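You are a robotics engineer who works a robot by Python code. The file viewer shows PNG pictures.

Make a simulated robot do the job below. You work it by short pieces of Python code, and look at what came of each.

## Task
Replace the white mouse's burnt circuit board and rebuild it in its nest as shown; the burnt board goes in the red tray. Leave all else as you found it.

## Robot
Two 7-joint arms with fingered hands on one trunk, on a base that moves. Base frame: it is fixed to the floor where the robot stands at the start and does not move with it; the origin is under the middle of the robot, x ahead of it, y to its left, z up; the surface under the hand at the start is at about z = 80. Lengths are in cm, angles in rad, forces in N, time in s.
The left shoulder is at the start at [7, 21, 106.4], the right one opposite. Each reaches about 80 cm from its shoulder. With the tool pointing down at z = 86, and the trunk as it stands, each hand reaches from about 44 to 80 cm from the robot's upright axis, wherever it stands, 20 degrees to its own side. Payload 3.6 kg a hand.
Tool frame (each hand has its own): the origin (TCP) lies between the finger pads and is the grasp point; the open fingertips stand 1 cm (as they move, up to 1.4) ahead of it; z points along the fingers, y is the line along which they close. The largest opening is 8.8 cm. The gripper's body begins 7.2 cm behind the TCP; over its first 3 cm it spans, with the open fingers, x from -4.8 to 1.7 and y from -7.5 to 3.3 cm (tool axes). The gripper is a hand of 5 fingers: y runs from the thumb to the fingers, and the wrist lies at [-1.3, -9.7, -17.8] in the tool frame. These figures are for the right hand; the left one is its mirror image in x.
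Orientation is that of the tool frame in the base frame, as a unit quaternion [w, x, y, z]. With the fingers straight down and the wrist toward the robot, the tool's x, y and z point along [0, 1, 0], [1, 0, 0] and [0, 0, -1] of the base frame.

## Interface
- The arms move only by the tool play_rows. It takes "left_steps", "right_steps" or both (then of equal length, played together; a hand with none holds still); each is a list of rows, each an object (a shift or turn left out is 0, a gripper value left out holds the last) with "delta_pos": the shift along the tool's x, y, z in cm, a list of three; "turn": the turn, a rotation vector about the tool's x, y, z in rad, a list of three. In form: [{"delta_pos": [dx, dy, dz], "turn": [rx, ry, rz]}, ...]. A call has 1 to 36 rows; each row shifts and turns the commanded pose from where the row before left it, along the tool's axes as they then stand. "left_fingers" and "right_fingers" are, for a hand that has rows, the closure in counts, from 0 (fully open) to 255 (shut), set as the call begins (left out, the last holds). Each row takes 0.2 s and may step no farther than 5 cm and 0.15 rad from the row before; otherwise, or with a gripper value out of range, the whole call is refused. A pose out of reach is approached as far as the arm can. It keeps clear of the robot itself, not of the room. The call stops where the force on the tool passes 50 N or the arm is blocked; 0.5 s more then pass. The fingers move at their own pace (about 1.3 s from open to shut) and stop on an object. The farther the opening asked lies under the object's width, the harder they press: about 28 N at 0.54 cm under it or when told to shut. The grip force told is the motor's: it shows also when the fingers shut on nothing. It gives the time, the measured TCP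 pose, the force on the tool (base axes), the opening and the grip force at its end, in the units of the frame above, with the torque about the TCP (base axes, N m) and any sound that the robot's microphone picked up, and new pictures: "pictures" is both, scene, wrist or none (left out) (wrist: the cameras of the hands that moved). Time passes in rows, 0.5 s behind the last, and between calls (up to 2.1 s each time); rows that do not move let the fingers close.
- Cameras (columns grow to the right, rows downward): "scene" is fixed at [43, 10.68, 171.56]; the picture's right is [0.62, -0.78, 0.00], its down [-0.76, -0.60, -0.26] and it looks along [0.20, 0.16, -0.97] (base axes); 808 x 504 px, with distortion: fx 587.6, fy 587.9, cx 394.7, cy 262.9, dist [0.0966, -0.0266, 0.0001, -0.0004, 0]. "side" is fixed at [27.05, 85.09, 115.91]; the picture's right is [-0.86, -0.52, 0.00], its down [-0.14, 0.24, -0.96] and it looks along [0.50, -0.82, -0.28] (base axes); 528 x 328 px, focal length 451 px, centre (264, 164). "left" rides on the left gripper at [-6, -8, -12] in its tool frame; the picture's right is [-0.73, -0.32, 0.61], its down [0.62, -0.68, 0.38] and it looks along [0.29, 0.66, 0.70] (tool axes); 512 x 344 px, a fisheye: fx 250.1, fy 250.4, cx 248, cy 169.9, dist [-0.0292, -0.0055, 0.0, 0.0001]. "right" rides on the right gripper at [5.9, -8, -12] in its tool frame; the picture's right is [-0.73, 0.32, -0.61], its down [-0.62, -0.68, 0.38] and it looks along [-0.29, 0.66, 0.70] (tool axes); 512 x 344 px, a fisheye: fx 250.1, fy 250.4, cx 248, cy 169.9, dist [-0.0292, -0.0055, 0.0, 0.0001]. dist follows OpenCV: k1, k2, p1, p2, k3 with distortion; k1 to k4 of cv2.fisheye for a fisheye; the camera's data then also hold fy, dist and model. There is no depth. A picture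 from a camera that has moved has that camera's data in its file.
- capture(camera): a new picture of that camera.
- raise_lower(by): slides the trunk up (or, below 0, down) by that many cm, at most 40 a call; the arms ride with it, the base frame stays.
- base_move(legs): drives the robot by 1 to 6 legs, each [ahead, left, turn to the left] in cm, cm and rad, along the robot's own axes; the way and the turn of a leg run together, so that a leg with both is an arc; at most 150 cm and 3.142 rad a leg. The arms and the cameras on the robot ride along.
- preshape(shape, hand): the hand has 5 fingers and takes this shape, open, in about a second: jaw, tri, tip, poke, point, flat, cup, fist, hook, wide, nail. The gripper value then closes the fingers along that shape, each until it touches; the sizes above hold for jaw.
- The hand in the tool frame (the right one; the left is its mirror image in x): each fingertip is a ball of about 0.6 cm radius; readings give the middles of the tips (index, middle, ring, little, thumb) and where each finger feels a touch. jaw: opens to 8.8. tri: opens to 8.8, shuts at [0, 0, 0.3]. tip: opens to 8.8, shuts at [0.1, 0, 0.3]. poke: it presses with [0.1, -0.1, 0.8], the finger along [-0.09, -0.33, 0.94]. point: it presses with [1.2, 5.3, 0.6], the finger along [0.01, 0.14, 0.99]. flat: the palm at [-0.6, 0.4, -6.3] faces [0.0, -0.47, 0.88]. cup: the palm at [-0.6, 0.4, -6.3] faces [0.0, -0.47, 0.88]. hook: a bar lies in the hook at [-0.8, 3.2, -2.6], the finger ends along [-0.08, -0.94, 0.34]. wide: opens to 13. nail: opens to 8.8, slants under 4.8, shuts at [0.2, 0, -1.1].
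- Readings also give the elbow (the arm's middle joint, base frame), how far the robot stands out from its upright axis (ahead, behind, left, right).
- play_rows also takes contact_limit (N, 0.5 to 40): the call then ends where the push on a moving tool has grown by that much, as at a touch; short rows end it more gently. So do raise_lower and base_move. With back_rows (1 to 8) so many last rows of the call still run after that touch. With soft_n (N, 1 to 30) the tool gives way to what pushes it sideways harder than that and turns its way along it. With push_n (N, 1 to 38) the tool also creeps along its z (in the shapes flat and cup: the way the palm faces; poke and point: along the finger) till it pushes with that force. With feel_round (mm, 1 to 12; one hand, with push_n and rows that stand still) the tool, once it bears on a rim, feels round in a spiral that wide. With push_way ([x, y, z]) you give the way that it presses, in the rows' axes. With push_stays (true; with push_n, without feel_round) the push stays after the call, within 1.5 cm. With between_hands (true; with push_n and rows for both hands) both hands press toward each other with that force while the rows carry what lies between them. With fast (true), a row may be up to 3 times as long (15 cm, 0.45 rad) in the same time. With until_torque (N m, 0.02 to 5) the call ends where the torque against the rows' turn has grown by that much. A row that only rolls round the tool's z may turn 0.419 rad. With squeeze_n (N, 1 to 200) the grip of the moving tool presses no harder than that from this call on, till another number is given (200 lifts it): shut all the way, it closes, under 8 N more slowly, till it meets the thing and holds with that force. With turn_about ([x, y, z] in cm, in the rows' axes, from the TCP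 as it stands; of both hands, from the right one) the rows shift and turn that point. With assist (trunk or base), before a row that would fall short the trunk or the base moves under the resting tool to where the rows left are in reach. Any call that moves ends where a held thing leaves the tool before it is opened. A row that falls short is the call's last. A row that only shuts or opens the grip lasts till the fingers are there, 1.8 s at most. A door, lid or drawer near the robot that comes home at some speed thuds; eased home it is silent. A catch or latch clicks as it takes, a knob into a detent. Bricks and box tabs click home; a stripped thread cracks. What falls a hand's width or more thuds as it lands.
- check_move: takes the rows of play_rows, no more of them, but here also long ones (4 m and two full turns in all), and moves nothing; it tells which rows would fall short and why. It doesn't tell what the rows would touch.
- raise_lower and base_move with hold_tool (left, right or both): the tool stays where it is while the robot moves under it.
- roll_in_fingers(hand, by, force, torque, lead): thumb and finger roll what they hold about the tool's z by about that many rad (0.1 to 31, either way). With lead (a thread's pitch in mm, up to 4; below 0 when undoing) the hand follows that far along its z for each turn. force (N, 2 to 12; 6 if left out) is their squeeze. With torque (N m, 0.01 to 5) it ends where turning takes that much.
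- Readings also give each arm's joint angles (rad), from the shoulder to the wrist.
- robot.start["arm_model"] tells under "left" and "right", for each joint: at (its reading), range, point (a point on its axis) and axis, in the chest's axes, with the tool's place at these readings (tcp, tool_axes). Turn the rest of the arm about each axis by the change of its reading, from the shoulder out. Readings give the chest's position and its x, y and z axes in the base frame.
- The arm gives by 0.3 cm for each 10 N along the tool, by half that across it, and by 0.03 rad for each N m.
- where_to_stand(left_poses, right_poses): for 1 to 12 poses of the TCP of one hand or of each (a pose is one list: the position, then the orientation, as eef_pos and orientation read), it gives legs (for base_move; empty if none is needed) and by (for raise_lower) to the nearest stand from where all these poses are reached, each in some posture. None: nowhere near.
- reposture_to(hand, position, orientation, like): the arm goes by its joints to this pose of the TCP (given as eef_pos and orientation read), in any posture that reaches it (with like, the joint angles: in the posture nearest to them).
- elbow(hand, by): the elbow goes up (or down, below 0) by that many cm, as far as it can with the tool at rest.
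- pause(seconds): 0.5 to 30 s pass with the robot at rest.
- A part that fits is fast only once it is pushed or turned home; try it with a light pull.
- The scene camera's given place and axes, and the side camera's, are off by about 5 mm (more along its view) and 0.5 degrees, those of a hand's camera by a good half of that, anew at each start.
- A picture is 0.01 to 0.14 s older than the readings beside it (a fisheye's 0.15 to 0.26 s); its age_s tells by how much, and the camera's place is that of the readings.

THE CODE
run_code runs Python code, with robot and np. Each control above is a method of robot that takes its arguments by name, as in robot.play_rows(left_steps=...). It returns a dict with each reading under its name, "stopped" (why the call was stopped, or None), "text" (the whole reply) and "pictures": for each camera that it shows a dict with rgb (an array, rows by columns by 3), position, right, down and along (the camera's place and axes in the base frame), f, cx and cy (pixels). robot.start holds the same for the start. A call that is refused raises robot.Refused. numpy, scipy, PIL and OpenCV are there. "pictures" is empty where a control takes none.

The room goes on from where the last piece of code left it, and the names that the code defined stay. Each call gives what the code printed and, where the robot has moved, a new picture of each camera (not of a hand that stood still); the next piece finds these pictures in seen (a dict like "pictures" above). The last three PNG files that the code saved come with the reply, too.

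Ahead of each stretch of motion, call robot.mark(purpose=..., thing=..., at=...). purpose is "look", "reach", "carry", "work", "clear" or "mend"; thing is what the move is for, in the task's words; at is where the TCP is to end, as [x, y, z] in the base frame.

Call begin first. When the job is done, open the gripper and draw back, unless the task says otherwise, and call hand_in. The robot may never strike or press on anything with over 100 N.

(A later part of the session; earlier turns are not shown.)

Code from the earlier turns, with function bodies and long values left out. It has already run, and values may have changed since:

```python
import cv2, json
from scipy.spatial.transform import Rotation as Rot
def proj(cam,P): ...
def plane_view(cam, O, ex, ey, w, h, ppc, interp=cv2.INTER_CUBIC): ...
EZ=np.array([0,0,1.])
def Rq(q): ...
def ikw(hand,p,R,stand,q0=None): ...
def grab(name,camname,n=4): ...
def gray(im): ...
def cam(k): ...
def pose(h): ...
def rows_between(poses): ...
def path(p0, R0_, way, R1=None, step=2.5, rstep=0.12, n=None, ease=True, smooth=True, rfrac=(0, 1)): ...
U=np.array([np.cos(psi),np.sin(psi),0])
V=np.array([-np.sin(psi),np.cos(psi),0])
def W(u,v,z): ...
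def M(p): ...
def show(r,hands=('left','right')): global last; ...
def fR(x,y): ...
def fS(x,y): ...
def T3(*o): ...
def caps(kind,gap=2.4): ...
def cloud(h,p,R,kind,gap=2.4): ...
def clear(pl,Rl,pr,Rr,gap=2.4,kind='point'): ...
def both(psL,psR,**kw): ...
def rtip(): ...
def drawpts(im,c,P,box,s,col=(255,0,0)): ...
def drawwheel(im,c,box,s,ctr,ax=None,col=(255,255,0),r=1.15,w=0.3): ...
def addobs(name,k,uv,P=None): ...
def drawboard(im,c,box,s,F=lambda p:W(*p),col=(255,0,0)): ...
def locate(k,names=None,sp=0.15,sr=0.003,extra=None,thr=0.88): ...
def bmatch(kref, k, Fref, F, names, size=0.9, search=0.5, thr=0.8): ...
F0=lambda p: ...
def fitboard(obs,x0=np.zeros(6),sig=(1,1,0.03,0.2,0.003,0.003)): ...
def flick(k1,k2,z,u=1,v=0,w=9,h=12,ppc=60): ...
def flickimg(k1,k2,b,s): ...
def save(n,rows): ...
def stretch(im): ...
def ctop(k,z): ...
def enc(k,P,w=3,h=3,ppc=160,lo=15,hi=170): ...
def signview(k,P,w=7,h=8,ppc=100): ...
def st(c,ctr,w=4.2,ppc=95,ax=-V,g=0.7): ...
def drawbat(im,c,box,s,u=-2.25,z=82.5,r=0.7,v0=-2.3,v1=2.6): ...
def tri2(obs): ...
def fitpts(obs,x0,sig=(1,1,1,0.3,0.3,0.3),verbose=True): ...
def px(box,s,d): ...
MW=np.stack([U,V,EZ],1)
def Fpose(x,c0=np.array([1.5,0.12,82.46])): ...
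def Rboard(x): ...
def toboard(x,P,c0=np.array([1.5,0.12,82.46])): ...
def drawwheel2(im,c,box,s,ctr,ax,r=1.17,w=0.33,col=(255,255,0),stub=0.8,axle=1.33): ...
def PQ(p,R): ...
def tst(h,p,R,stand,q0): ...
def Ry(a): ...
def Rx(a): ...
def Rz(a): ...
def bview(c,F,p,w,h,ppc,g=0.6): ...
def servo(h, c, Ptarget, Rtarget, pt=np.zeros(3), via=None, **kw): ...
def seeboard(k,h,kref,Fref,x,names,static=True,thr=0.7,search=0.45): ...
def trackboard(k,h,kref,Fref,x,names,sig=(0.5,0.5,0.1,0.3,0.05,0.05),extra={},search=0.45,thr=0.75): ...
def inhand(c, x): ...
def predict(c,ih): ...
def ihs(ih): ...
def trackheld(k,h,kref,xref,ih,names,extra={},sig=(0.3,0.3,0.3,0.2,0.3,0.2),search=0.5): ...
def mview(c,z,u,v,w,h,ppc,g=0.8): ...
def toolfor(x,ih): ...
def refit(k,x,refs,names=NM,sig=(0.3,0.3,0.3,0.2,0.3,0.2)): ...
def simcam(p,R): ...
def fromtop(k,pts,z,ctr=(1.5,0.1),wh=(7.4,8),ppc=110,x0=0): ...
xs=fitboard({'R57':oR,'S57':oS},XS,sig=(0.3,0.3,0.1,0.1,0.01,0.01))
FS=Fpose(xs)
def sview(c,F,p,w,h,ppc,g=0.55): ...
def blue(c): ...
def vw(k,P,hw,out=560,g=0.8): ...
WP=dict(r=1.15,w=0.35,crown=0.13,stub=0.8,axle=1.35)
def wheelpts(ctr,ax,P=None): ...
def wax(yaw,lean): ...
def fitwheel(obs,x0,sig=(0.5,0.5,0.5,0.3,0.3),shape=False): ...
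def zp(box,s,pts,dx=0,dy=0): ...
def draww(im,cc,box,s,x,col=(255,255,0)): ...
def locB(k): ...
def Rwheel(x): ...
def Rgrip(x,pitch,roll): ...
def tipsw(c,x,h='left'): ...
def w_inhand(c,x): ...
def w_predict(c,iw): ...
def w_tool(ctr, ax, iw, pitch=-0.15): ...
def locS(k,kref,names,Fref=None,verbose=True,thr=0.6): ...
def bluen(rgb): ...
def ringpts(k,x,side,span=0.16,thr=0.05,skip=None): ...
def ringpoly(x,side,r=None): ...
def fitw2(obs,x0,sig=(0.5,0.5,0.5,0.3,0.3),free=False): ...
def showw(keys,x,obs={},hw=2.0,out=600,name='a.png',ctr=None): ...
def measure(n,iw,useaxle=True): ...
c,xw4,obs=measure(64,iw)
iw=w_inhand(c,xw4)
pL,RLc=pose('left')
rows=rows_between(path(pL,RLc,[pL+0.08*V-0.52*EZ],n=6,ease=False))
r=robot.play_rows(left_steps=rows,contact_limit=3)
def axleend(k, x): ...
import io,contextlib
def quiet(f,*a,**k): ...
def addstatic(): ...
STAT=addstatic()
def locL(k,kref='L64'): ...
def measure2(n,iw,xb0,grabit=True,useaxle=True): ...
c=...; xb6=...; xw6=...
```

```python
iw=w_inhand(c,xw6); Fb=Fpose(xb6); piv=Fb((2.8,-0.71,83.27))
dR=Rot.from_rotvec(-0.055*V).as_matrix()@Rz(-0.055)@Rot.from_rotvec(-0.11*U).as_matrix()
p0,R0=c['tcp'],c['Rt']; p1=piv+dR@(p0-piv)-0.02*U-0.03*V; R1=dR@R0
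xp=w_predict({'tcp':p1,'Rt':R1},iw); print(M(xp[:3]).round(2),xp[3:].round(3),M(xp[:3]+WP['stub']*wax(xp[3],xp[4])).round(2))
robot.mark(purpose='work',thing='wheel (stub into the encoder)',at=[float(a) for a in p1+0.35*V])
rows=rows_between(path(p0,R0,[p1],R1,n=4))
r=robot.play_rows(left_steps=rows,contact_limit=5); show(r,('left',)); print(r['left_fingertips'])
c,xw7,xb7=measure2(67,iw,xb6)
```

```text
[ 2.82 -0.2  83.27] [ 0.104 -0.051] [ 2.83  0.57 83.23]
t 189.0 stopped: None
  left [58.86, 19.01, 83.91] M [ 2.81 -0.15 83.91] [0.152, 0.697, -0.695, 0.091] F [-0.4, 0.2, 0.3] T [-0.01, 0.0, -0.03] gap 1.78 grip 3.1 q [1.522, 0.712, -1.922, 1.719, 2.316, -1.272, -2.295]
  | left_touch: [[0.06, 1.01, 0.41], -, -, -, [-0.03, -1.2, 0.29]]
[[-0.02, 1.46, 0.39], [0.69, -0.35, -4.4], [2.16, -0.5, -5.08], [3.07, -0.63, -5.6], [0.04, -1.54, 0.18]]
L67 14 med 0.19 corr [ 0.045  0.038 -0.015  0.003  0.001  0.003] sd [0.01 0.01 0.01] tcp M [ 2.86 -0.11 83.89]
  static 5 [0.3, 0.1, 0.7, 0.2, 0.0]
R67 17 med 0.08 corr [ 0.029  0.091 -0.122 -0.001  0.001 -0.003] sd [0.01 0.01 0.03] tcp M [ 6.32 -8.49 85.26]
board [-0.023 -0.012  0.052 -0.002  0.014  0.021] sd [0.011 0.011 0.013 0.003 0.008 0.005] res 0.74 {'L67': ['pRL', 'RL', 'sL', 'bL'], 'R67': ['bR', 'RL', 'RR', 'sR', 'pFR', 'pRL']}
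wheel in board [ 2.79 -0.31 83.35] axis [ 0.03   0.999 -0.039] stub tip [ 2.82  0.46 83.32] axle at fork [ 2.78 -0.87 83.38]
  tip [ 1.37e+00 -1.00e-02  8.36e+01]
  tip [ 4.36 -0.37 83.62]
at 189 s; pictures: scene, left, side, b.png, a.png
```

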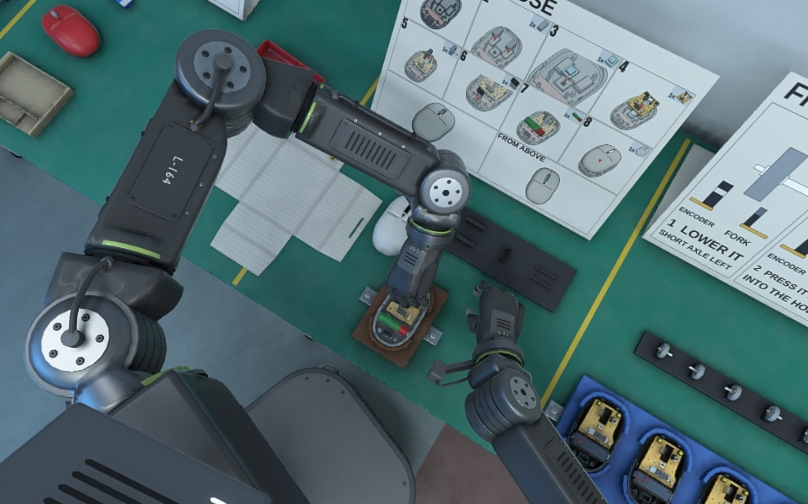

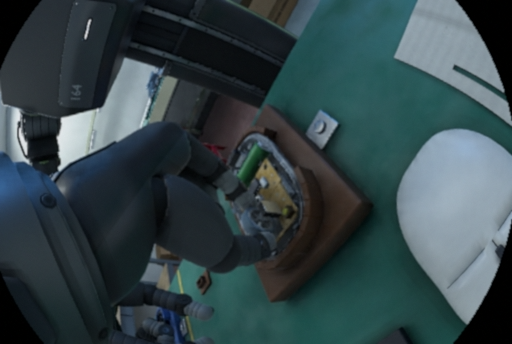

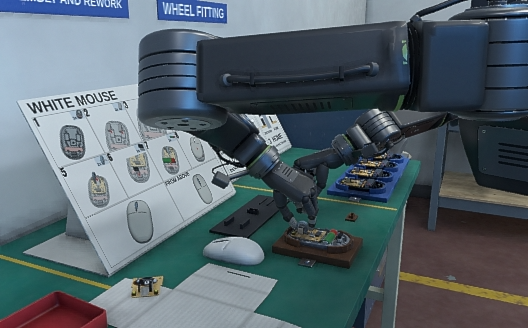

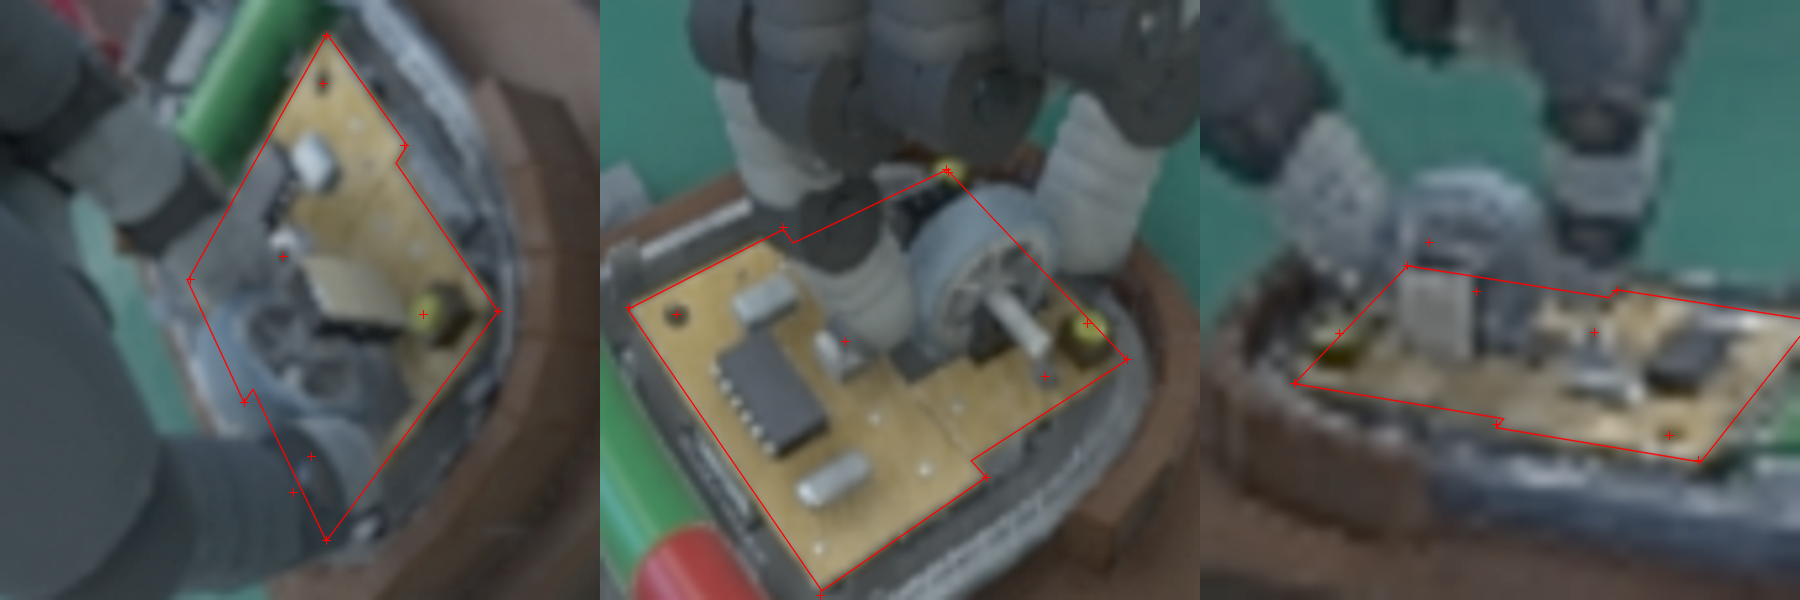

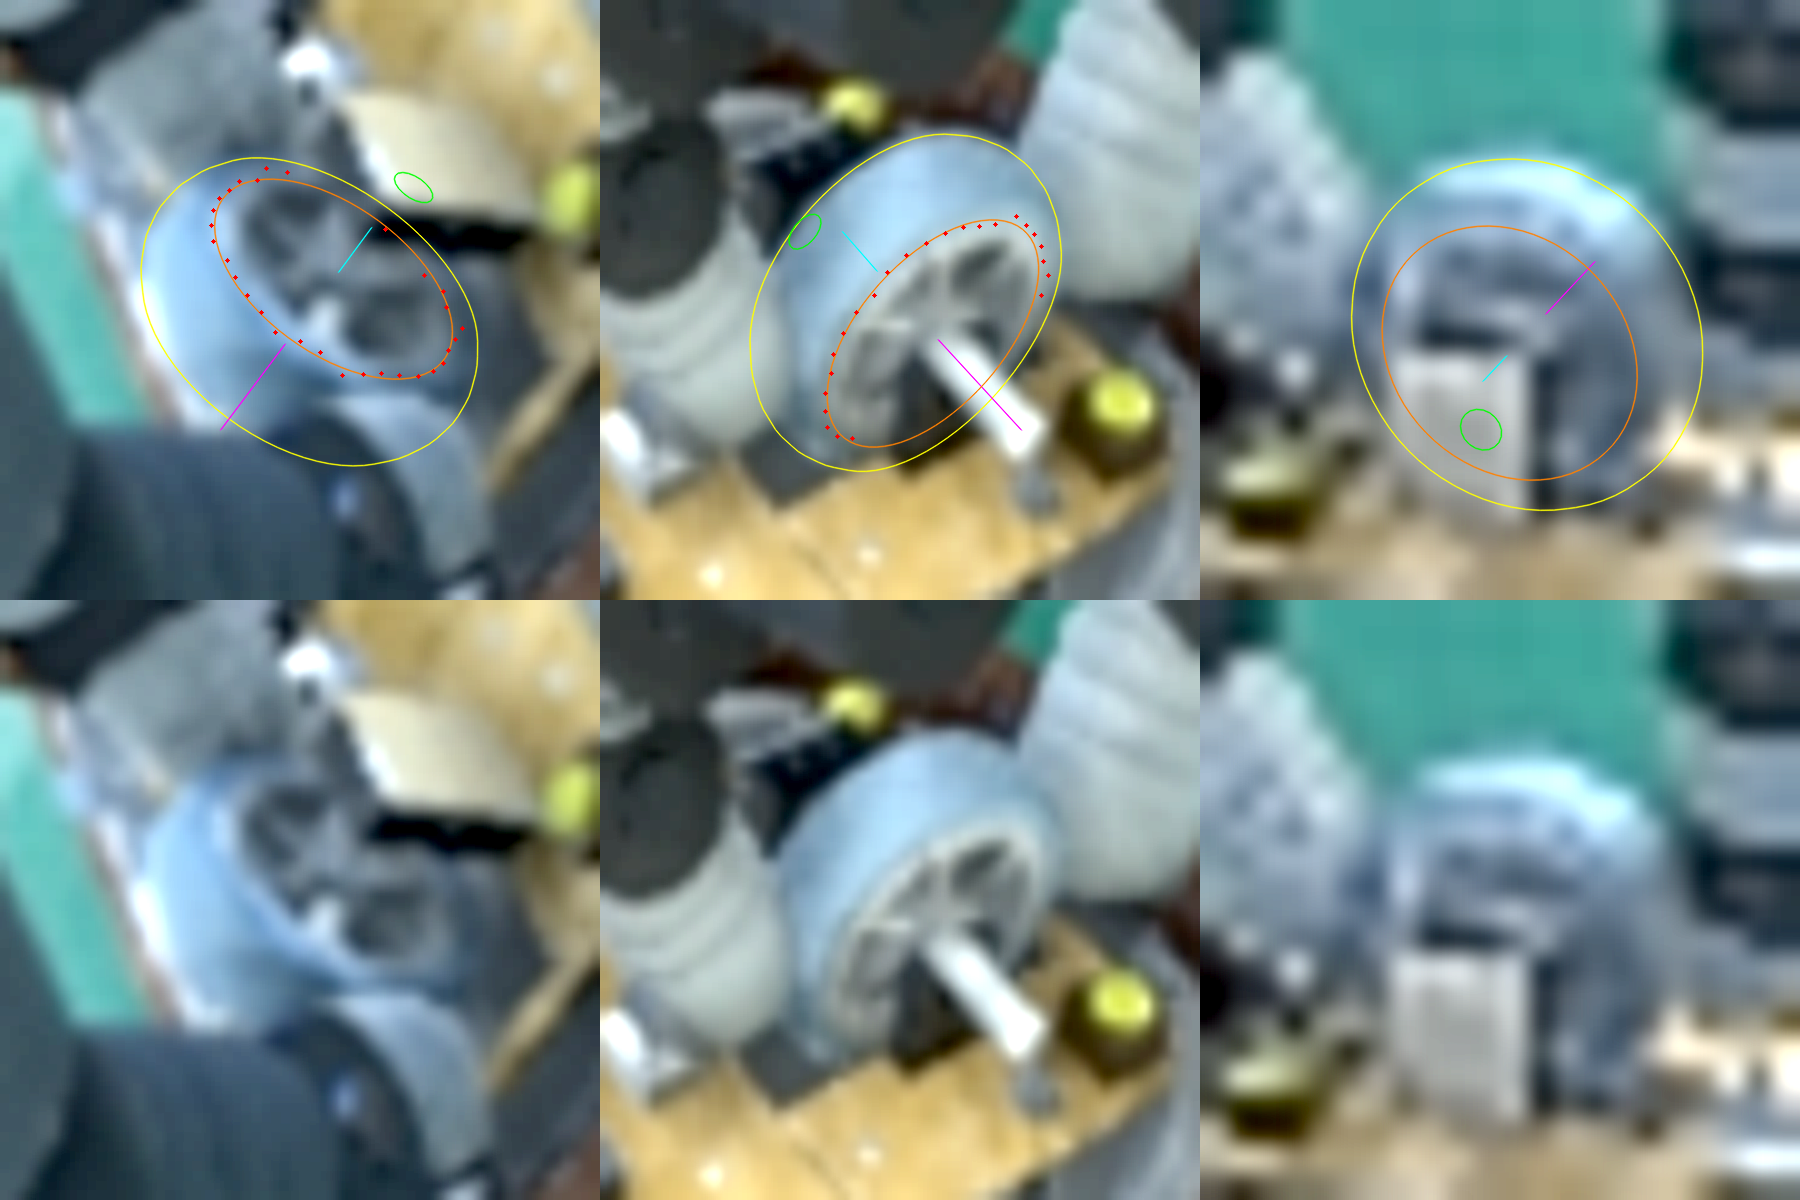

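```python
iw=w_inhand(c,xw7); pL,RLc=pose('left')
rows=rows_between(path(pL,RLc,[pL+0.14*V-0.24*EZ],n=4,ease=False))
r=robot.play_rows(left_steps=rows,contact_limit=6); show(r,('left',)); print(r['left_fingertips'])
c,xw8,xb8=measure2(68,iw,xb7)
```

```text
t 190.0 stopped: None
  left [58.87, 19.24, 83.75] M [2.850e+00 8.000e-02 8.375e+01] [0.152, 0.697, -0.694, 0.092] F [-0.7, 0.8, -0.4] T [0.01, -0.02, 0.0] gap 1.78 grip 2.6 q [1.518, 0.717, -1.922, 1.719, 2.313, -1.272, -2.299]
  | left_touch: [[0.03, 1.12, 0.4], -, -, -, [-0.04, -1.12, 0.26]]
[[-0.02, 1.46, 0.39], [0.69, -0.35, -4.4], [2.16, -0.5, -5.08], [3.07, -0.63, -5.6], [0.04, -1.54, 0.18]]
L68 16 med 0.08 corr [ 0.04  -0.06   0.027  0.004  0.001 -0.001] sd [0.01 0.01 0.01] tcp M [2.880e+00 1.000e-02 8.378e+01]
  static 6 [0.2, 1.8, 0.0, 0.3, 0.1, 0.0]
R68 17 med 0.08 corr [ 0.033  0.086 -0.12  -0.001  0.001 -0.003] sd [0.01 0.01 0.03] tcp M [ 6.32 -8.5  85.26]
board [-0.02  -0.005  0.008  0.001 -0.006  0.015] sd [0.011 0.011 0.013 0.003 0.008 0.005] res 0.59 {'L68': ['pRL', 'RL', 'sL', 'bL'], 'R68': ['bR', 'RL', 'RR', 'sR', 'pFR', 'pRL']}
wheel in board [ 2.81 -0.23 83.28] axis [ 0.041  0.996 -0.078] stub tip [ 2.84  0.54 83.22] axle at fork [ 2.79 -0.78 83.33]
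  tip [ 1.4   0.1  83.52]
  tip [ 4.38 -0.29 83.52]
at 190 s; pictures: scene, side, b.png, a.png
```

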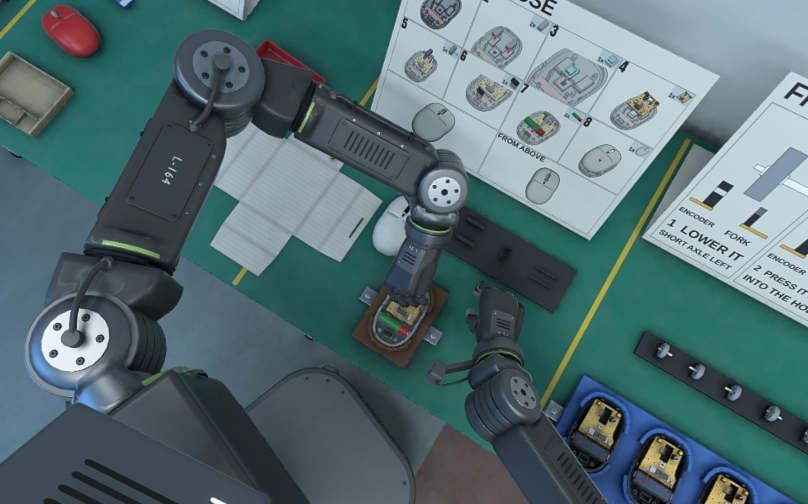

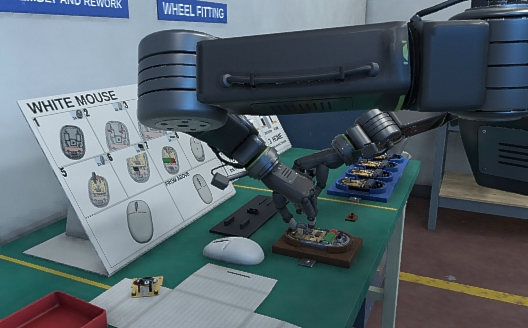

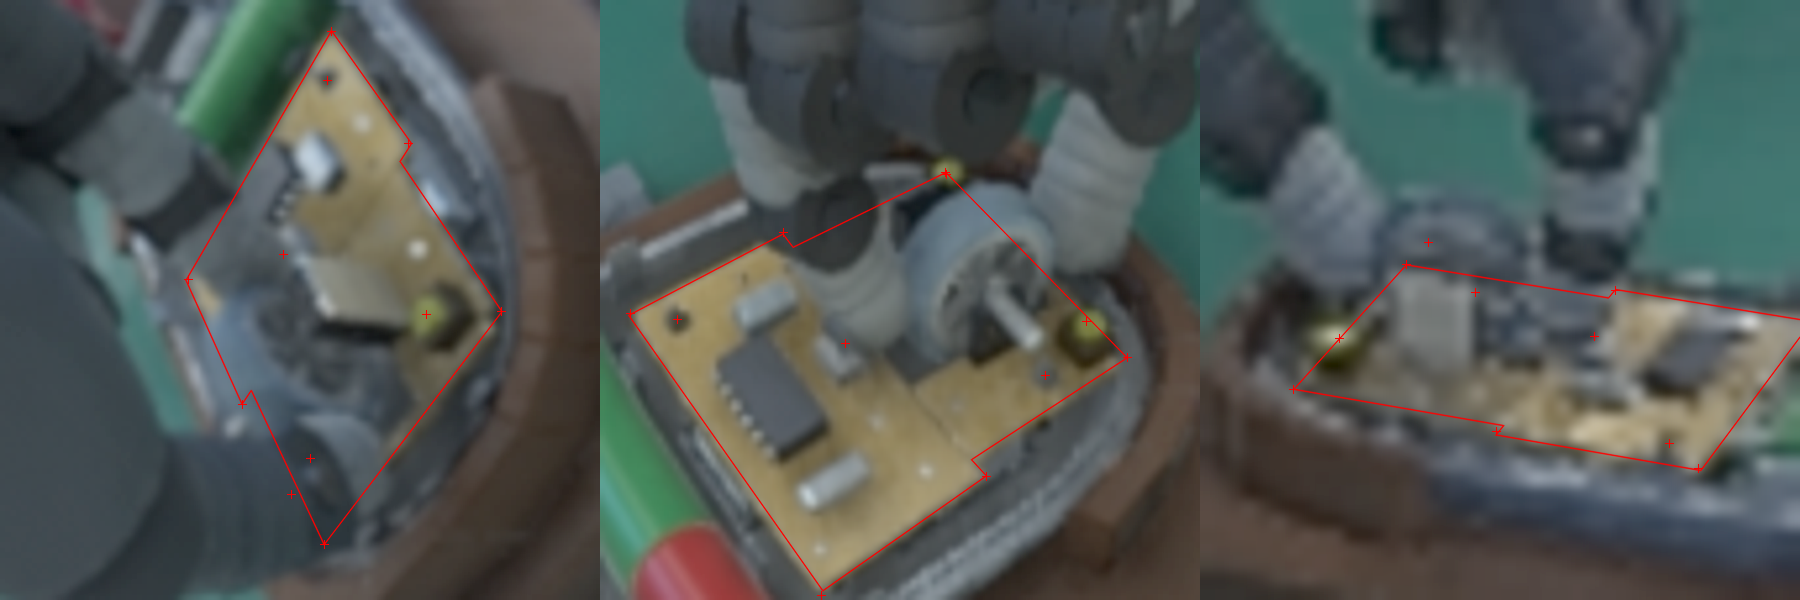

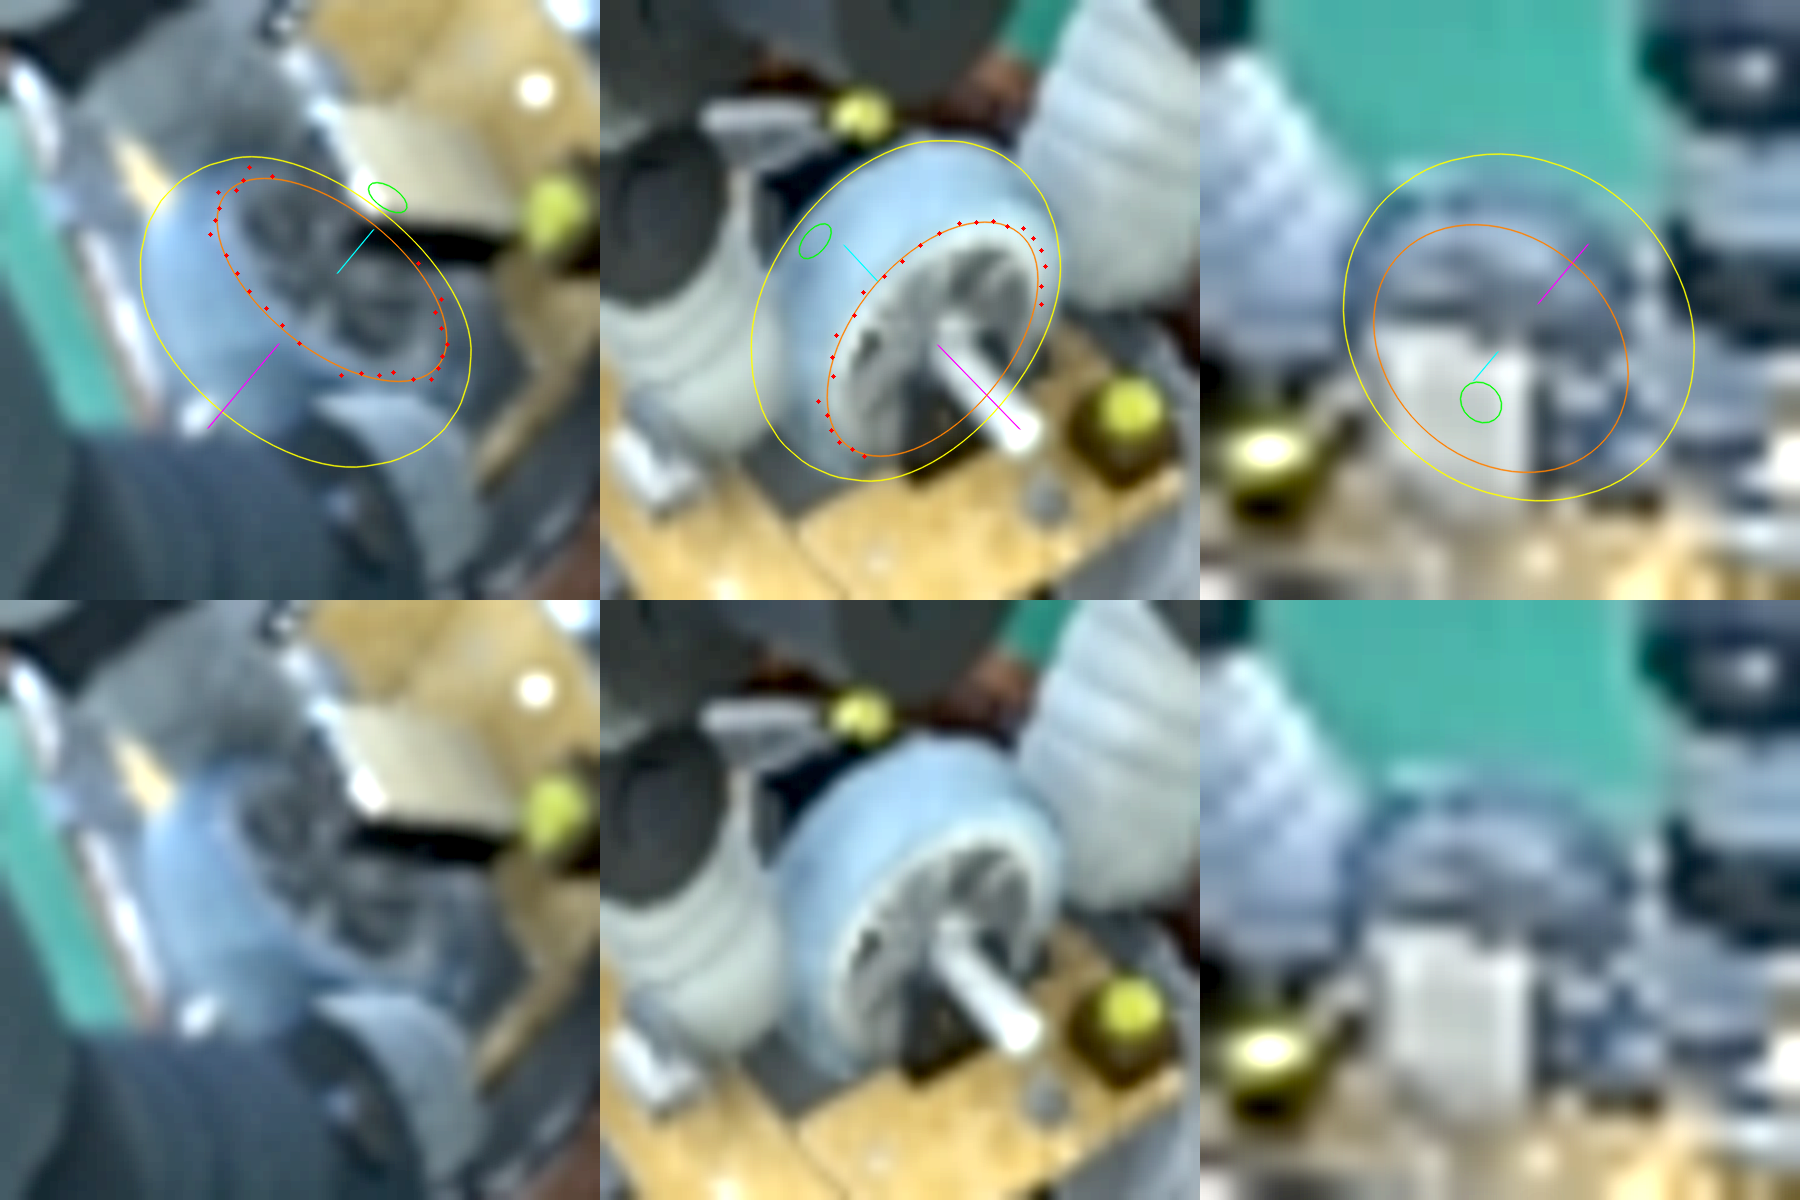

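```python
iw=w_inhand(c,xw8); pL,RLc=pose('left')
rows=rows_between(path(pL,RLc,[pL+0.12*V-0.08*EZ-0.02*U,pL+0.46*V-0.1*EZ-0.03*U],n=7,ease=False,smooth=False))
r=robot.play_rows(left_steps=rows,contact_limit=5,squeeze_n=4); show(r,('left',)); print(r['left_fingertips'])
c,xw9,xb9=measure2(69,iw,xb8)
```

```text
t 191.7 stopped: stopped in row 6 (left hand): the force on the tool changed by as much as was asked; the commanded pose now lies on the row's line, as far along as the tool got
  left [58.72, 19.43, 83.77] M [ 2.72  0.29 83.77] [0.152, 0.698, -0.694, 0.091] F [-1.5, -2.1, 2.1] T [-0.04, 0.02, -0.01] gap 1.78 grip 3.8 q [1.515, 0.723, -1.92, 1.719, 2.311, -1.276, -2.302]
  | left_touch: [[-0.03, 1.36, 0.61], -, -, -, [0.1, -1.18, 0.23]]
  | stopped in row 6 (left hand): the force on the tool changed by as much as was asked; the commanded pose now lies on the row's line, as far along as the tool got
[[0.0, 1.49, 0.3], [0.68, -0.28, -4.63], [2.08, -0.47, -5.22], [3.14, -0.62, -5.71], [0.07, -1.62, 0.17]]
L69 16 med 0.22 corr [ 0.168 -0.008 -0.076  0.005  0.002 -0.001] sd [0.01 0.01 0.01] tcp M [ 2.89  0.26 83.69]
  static 6 [0.5, 1.1, 0.2, 1.1, 0.0, 0.0]
R69 17 med 0.09 corr [ 0.032  0.095 -0.129 -0.001  0.001 -0.003] sd [0.01 0.01 0.03] tcp M [ 6.29 -8.5  85.26]
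board [-0.014  0.099 -0.026  0.006 -0.     0.002] sd [0.011 0.011 0.013 0.003 0.008 0.005] res 1.51 {'L69': ['pRL', 'RL', 'sL', 'bL'], 'R69': ['bR', 'RL', 'RR', 'sR', 'pFR', 'pRL']}
wheel in board [ 2.84 -0.13 83.21] axis [ 0.088  0.986 -0.145] stub tip [ 2.91  0.63 83.1 ] axle at fork [ 2.79 -0.68 83.29]
  tip [ 1.39  0.25 83.57]
  tip [ 4.47 -0.19 83.45]
at 192 s; pictures: scene, side, b.png, a.png
```

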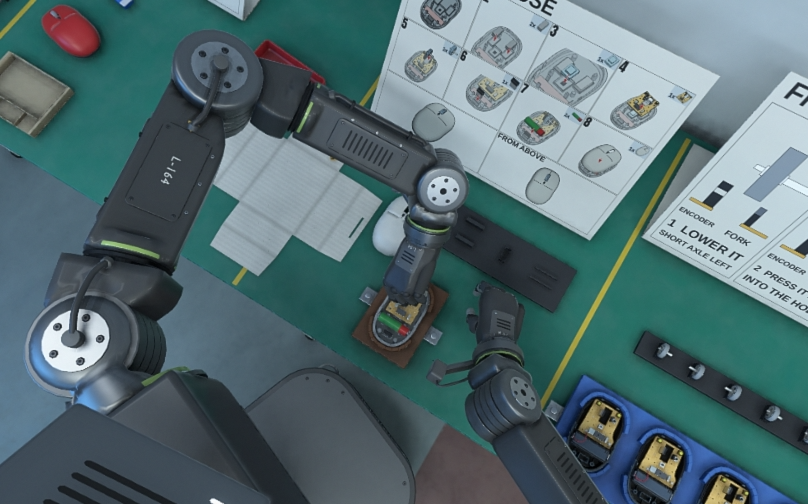

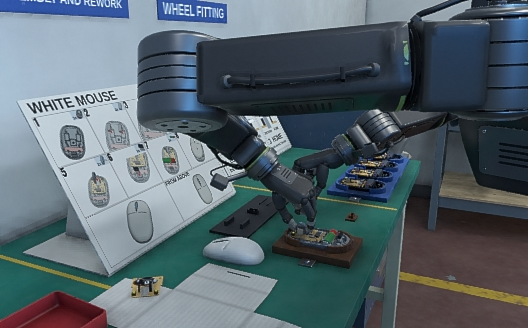

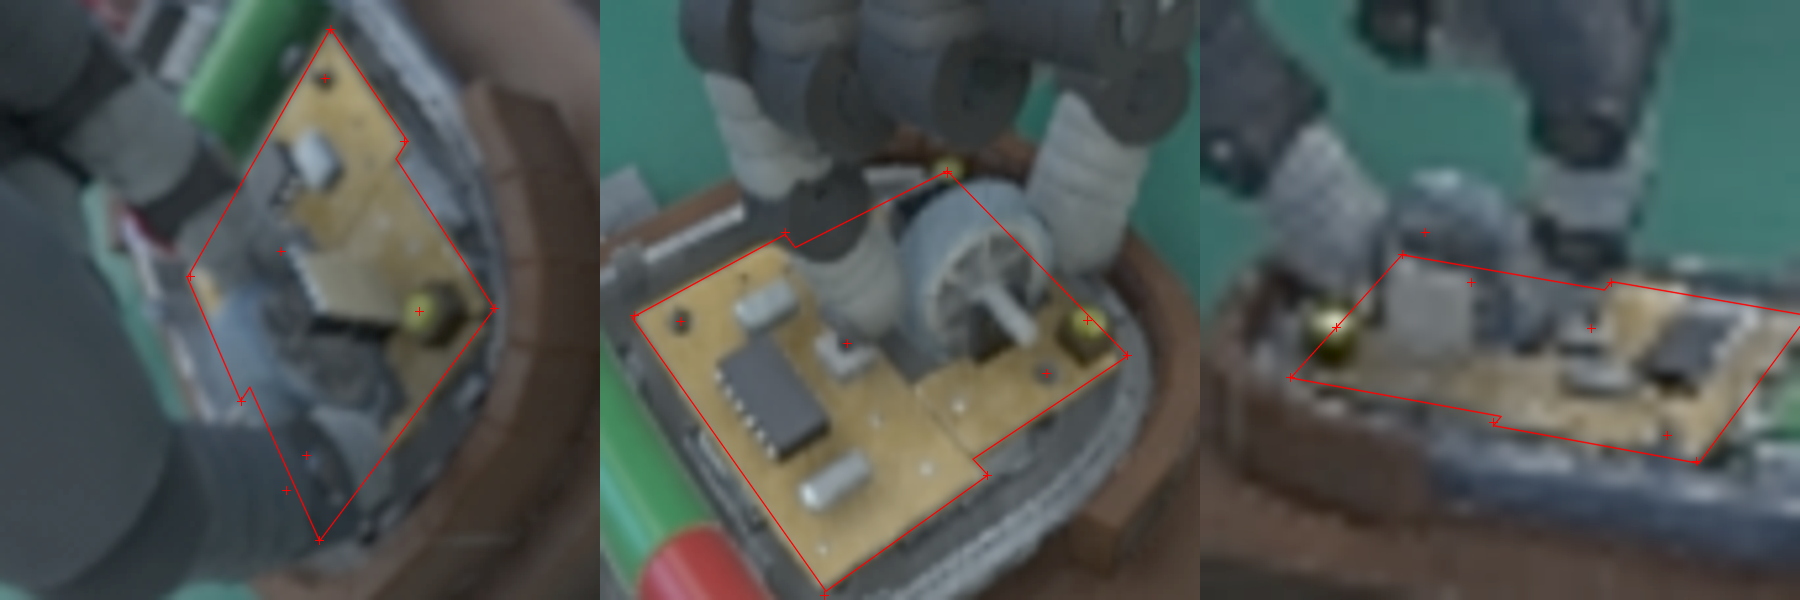

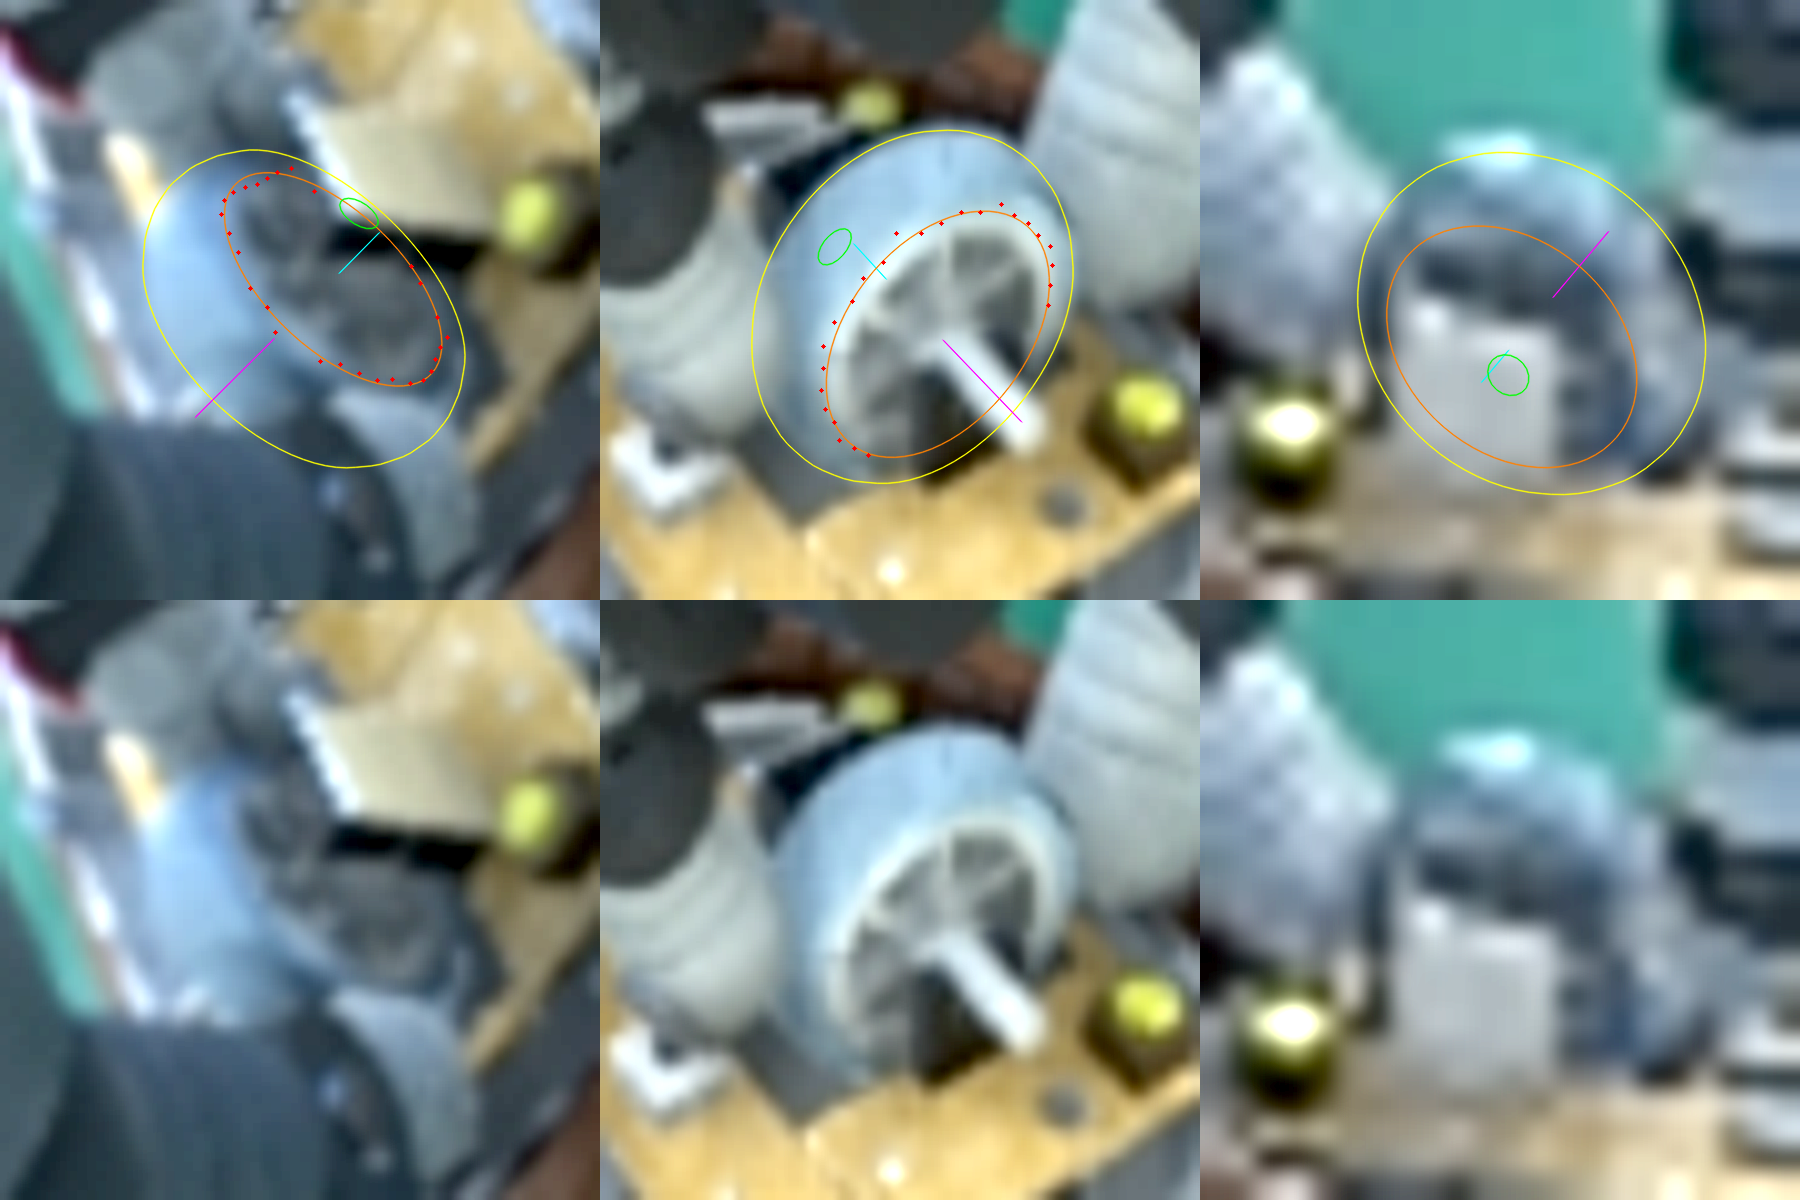

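```python
import inspect
c,xw10,xb10=measure2(70,iw,xb9)
print(xw10,xb10)
```

```text
L70 16 med 0.22 corr [ 0.167 -0.008 -0.077  0.005  0.002 -0.001] sd [0.01 0.01 0.01] tcp M [ 2.89  0.26 83.69]
  static 6 [0.4, 1.3, 0.2, 1.1, 0.0, 0.0]
R70 17 med 0.09 corr [ 0.032  0.095 -0.129 -0.001  0.001 -0.003] sd [0.01 0.01 0.03] tcp M [ 6.29 -8.5  85.26]
board [-0.013  0.102 -0.027  0.005  0.     0.002] sd [0.011 0.011 0.013 0.003 0.008 0.005] res 1.5 {'L70': ['pRL', 'RL', 'sL', 'bL'], 'R70': ['bR', 'RL', 'RR', 'sR', 'pFR', 'pRL']}
wheel in board [ 2.84 -0.13 83.21] axis [ 0.086  0.984 -0.153] stub tip [ 2.91  0.63 83.09] axle at fork [ 2.8  -0.68 83.29]
  tip [ 1.39  0.25 83.57]
  tip [ 4.47 -0.19 83.45]
[ 5.88676250e+01  1.91372707e+01  8.31795432e+01  3.90383011e-02
 -1.53938017e-01] [-0.01254246  0.10220728 -0.02650173  0.00536738  0.00025799  0.00210854]
at 192 s; pictures: b.png, a.png
```

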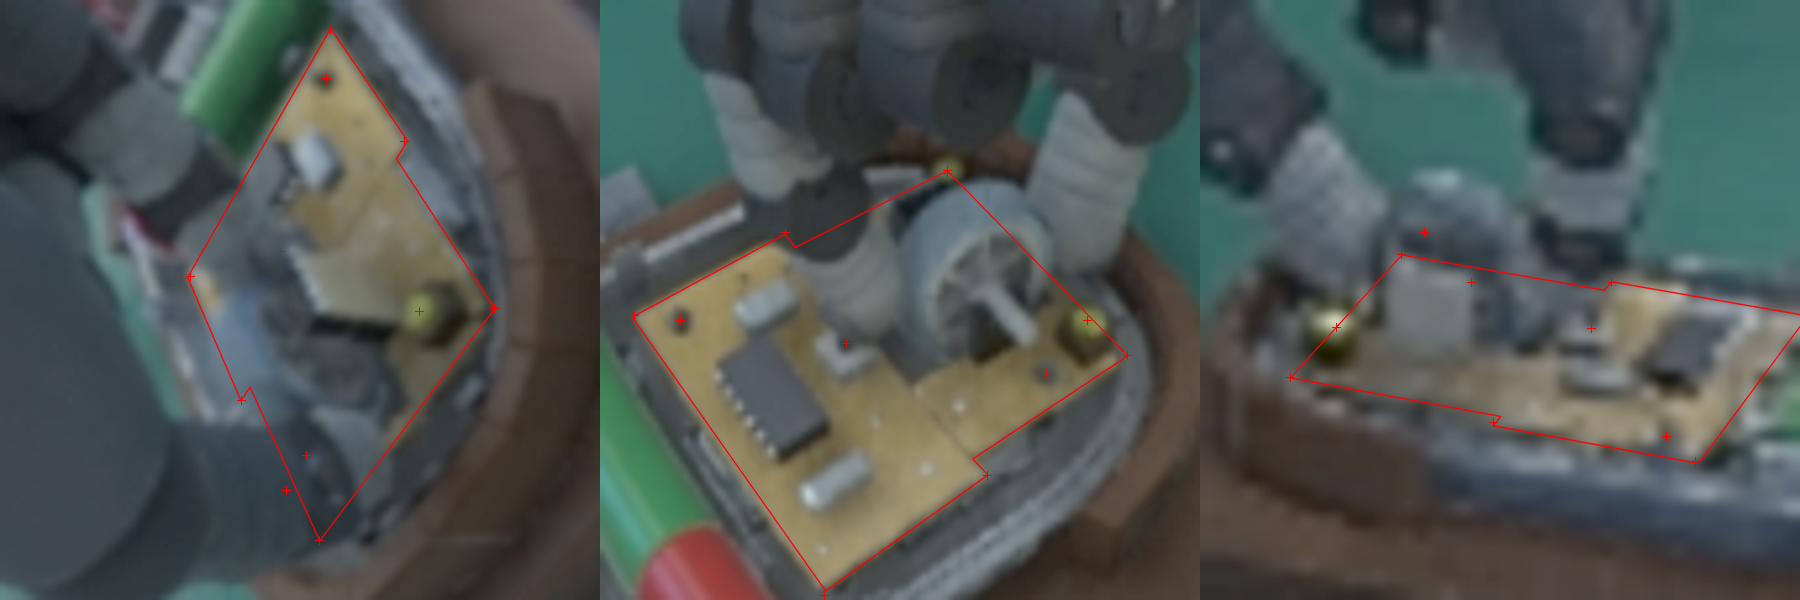

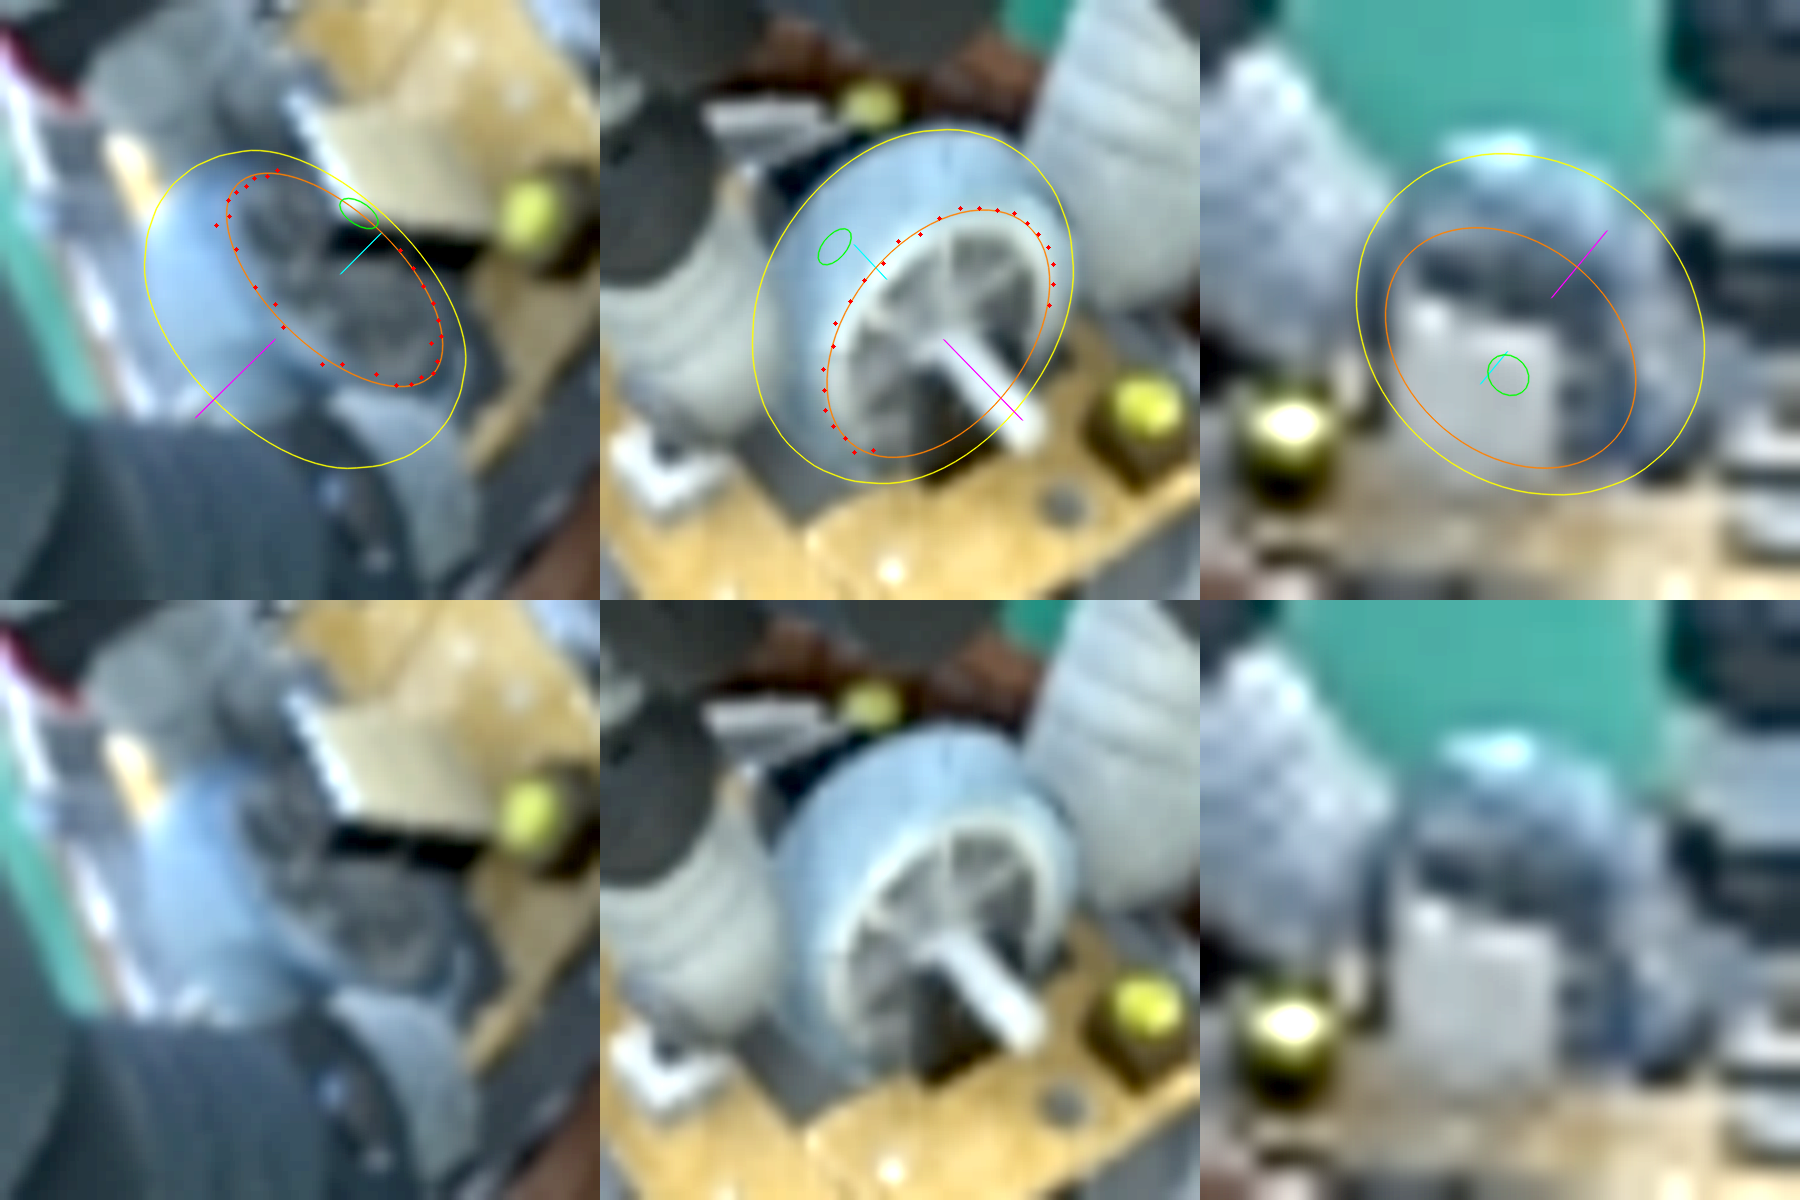

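```python
def wmove(c,xw,xb,tip_b,ax_b):
    # tool pose that takes the stub tip to tip_b (board) with axis ax_b, by the least turn
    a0=wax(xw[3],xw[4]); a1=Rboard(xb)@MW@(np.array(ax_b)/np.linalg.norm(ax_b))
    rv=np.cross(a0,a1); s=np.linalg.norm(rv); Rm=Rot.from_rotvec(rv/max(s,1e-9)*np.arcsin(s)).as_matrix()
    t0=xw[:3]+WP['stub']*a0; t1=Fpose(xb)(tip_b)
    return t1+Rm@(c['tcp']-t0), Rm@c['Rt']
P1,R1=wmove(c,xw10,xb10,(2.81,0.54,83.19),(0,1,-0.06))
print(M(P1)-M(c['tcp']), MW.T@Rot.from_matrix(R1@c['Rt'].T).as_rotvec())
rows=rows_between(path(c['tcp'],c['Rt'],[c['tcp']-0.1*V,P1],R1,n=6,rfrac=(0.25,1)))
print(robot.check_move(left_steps=rows)['text'][:600])
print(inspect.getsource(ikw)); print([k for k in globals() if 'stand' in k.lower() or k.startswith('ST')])
for i in (0,4): print(toboard(xb10,P1+R1@np.array(last['left_fingertips'][i])).round(2))
```

```text
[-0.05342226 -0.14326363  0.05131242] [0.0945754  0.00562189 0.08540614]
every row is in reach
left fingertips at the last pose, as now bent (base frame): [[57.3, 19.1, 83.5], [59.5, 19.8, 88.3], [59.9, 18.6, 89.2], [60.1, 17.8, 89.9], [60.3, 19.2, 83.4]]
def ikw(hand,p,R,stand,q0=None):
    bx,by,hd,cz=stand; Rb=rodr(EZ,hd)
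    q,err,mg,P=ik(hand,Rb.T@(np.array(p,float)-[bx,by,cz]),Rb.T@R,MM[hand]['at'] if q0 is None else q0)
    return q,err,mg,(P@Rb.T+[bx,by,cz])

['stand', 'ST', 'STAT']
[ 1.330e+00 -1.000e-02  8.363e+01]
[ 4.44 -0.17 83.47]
at 192 s; pictures: scene, side
```

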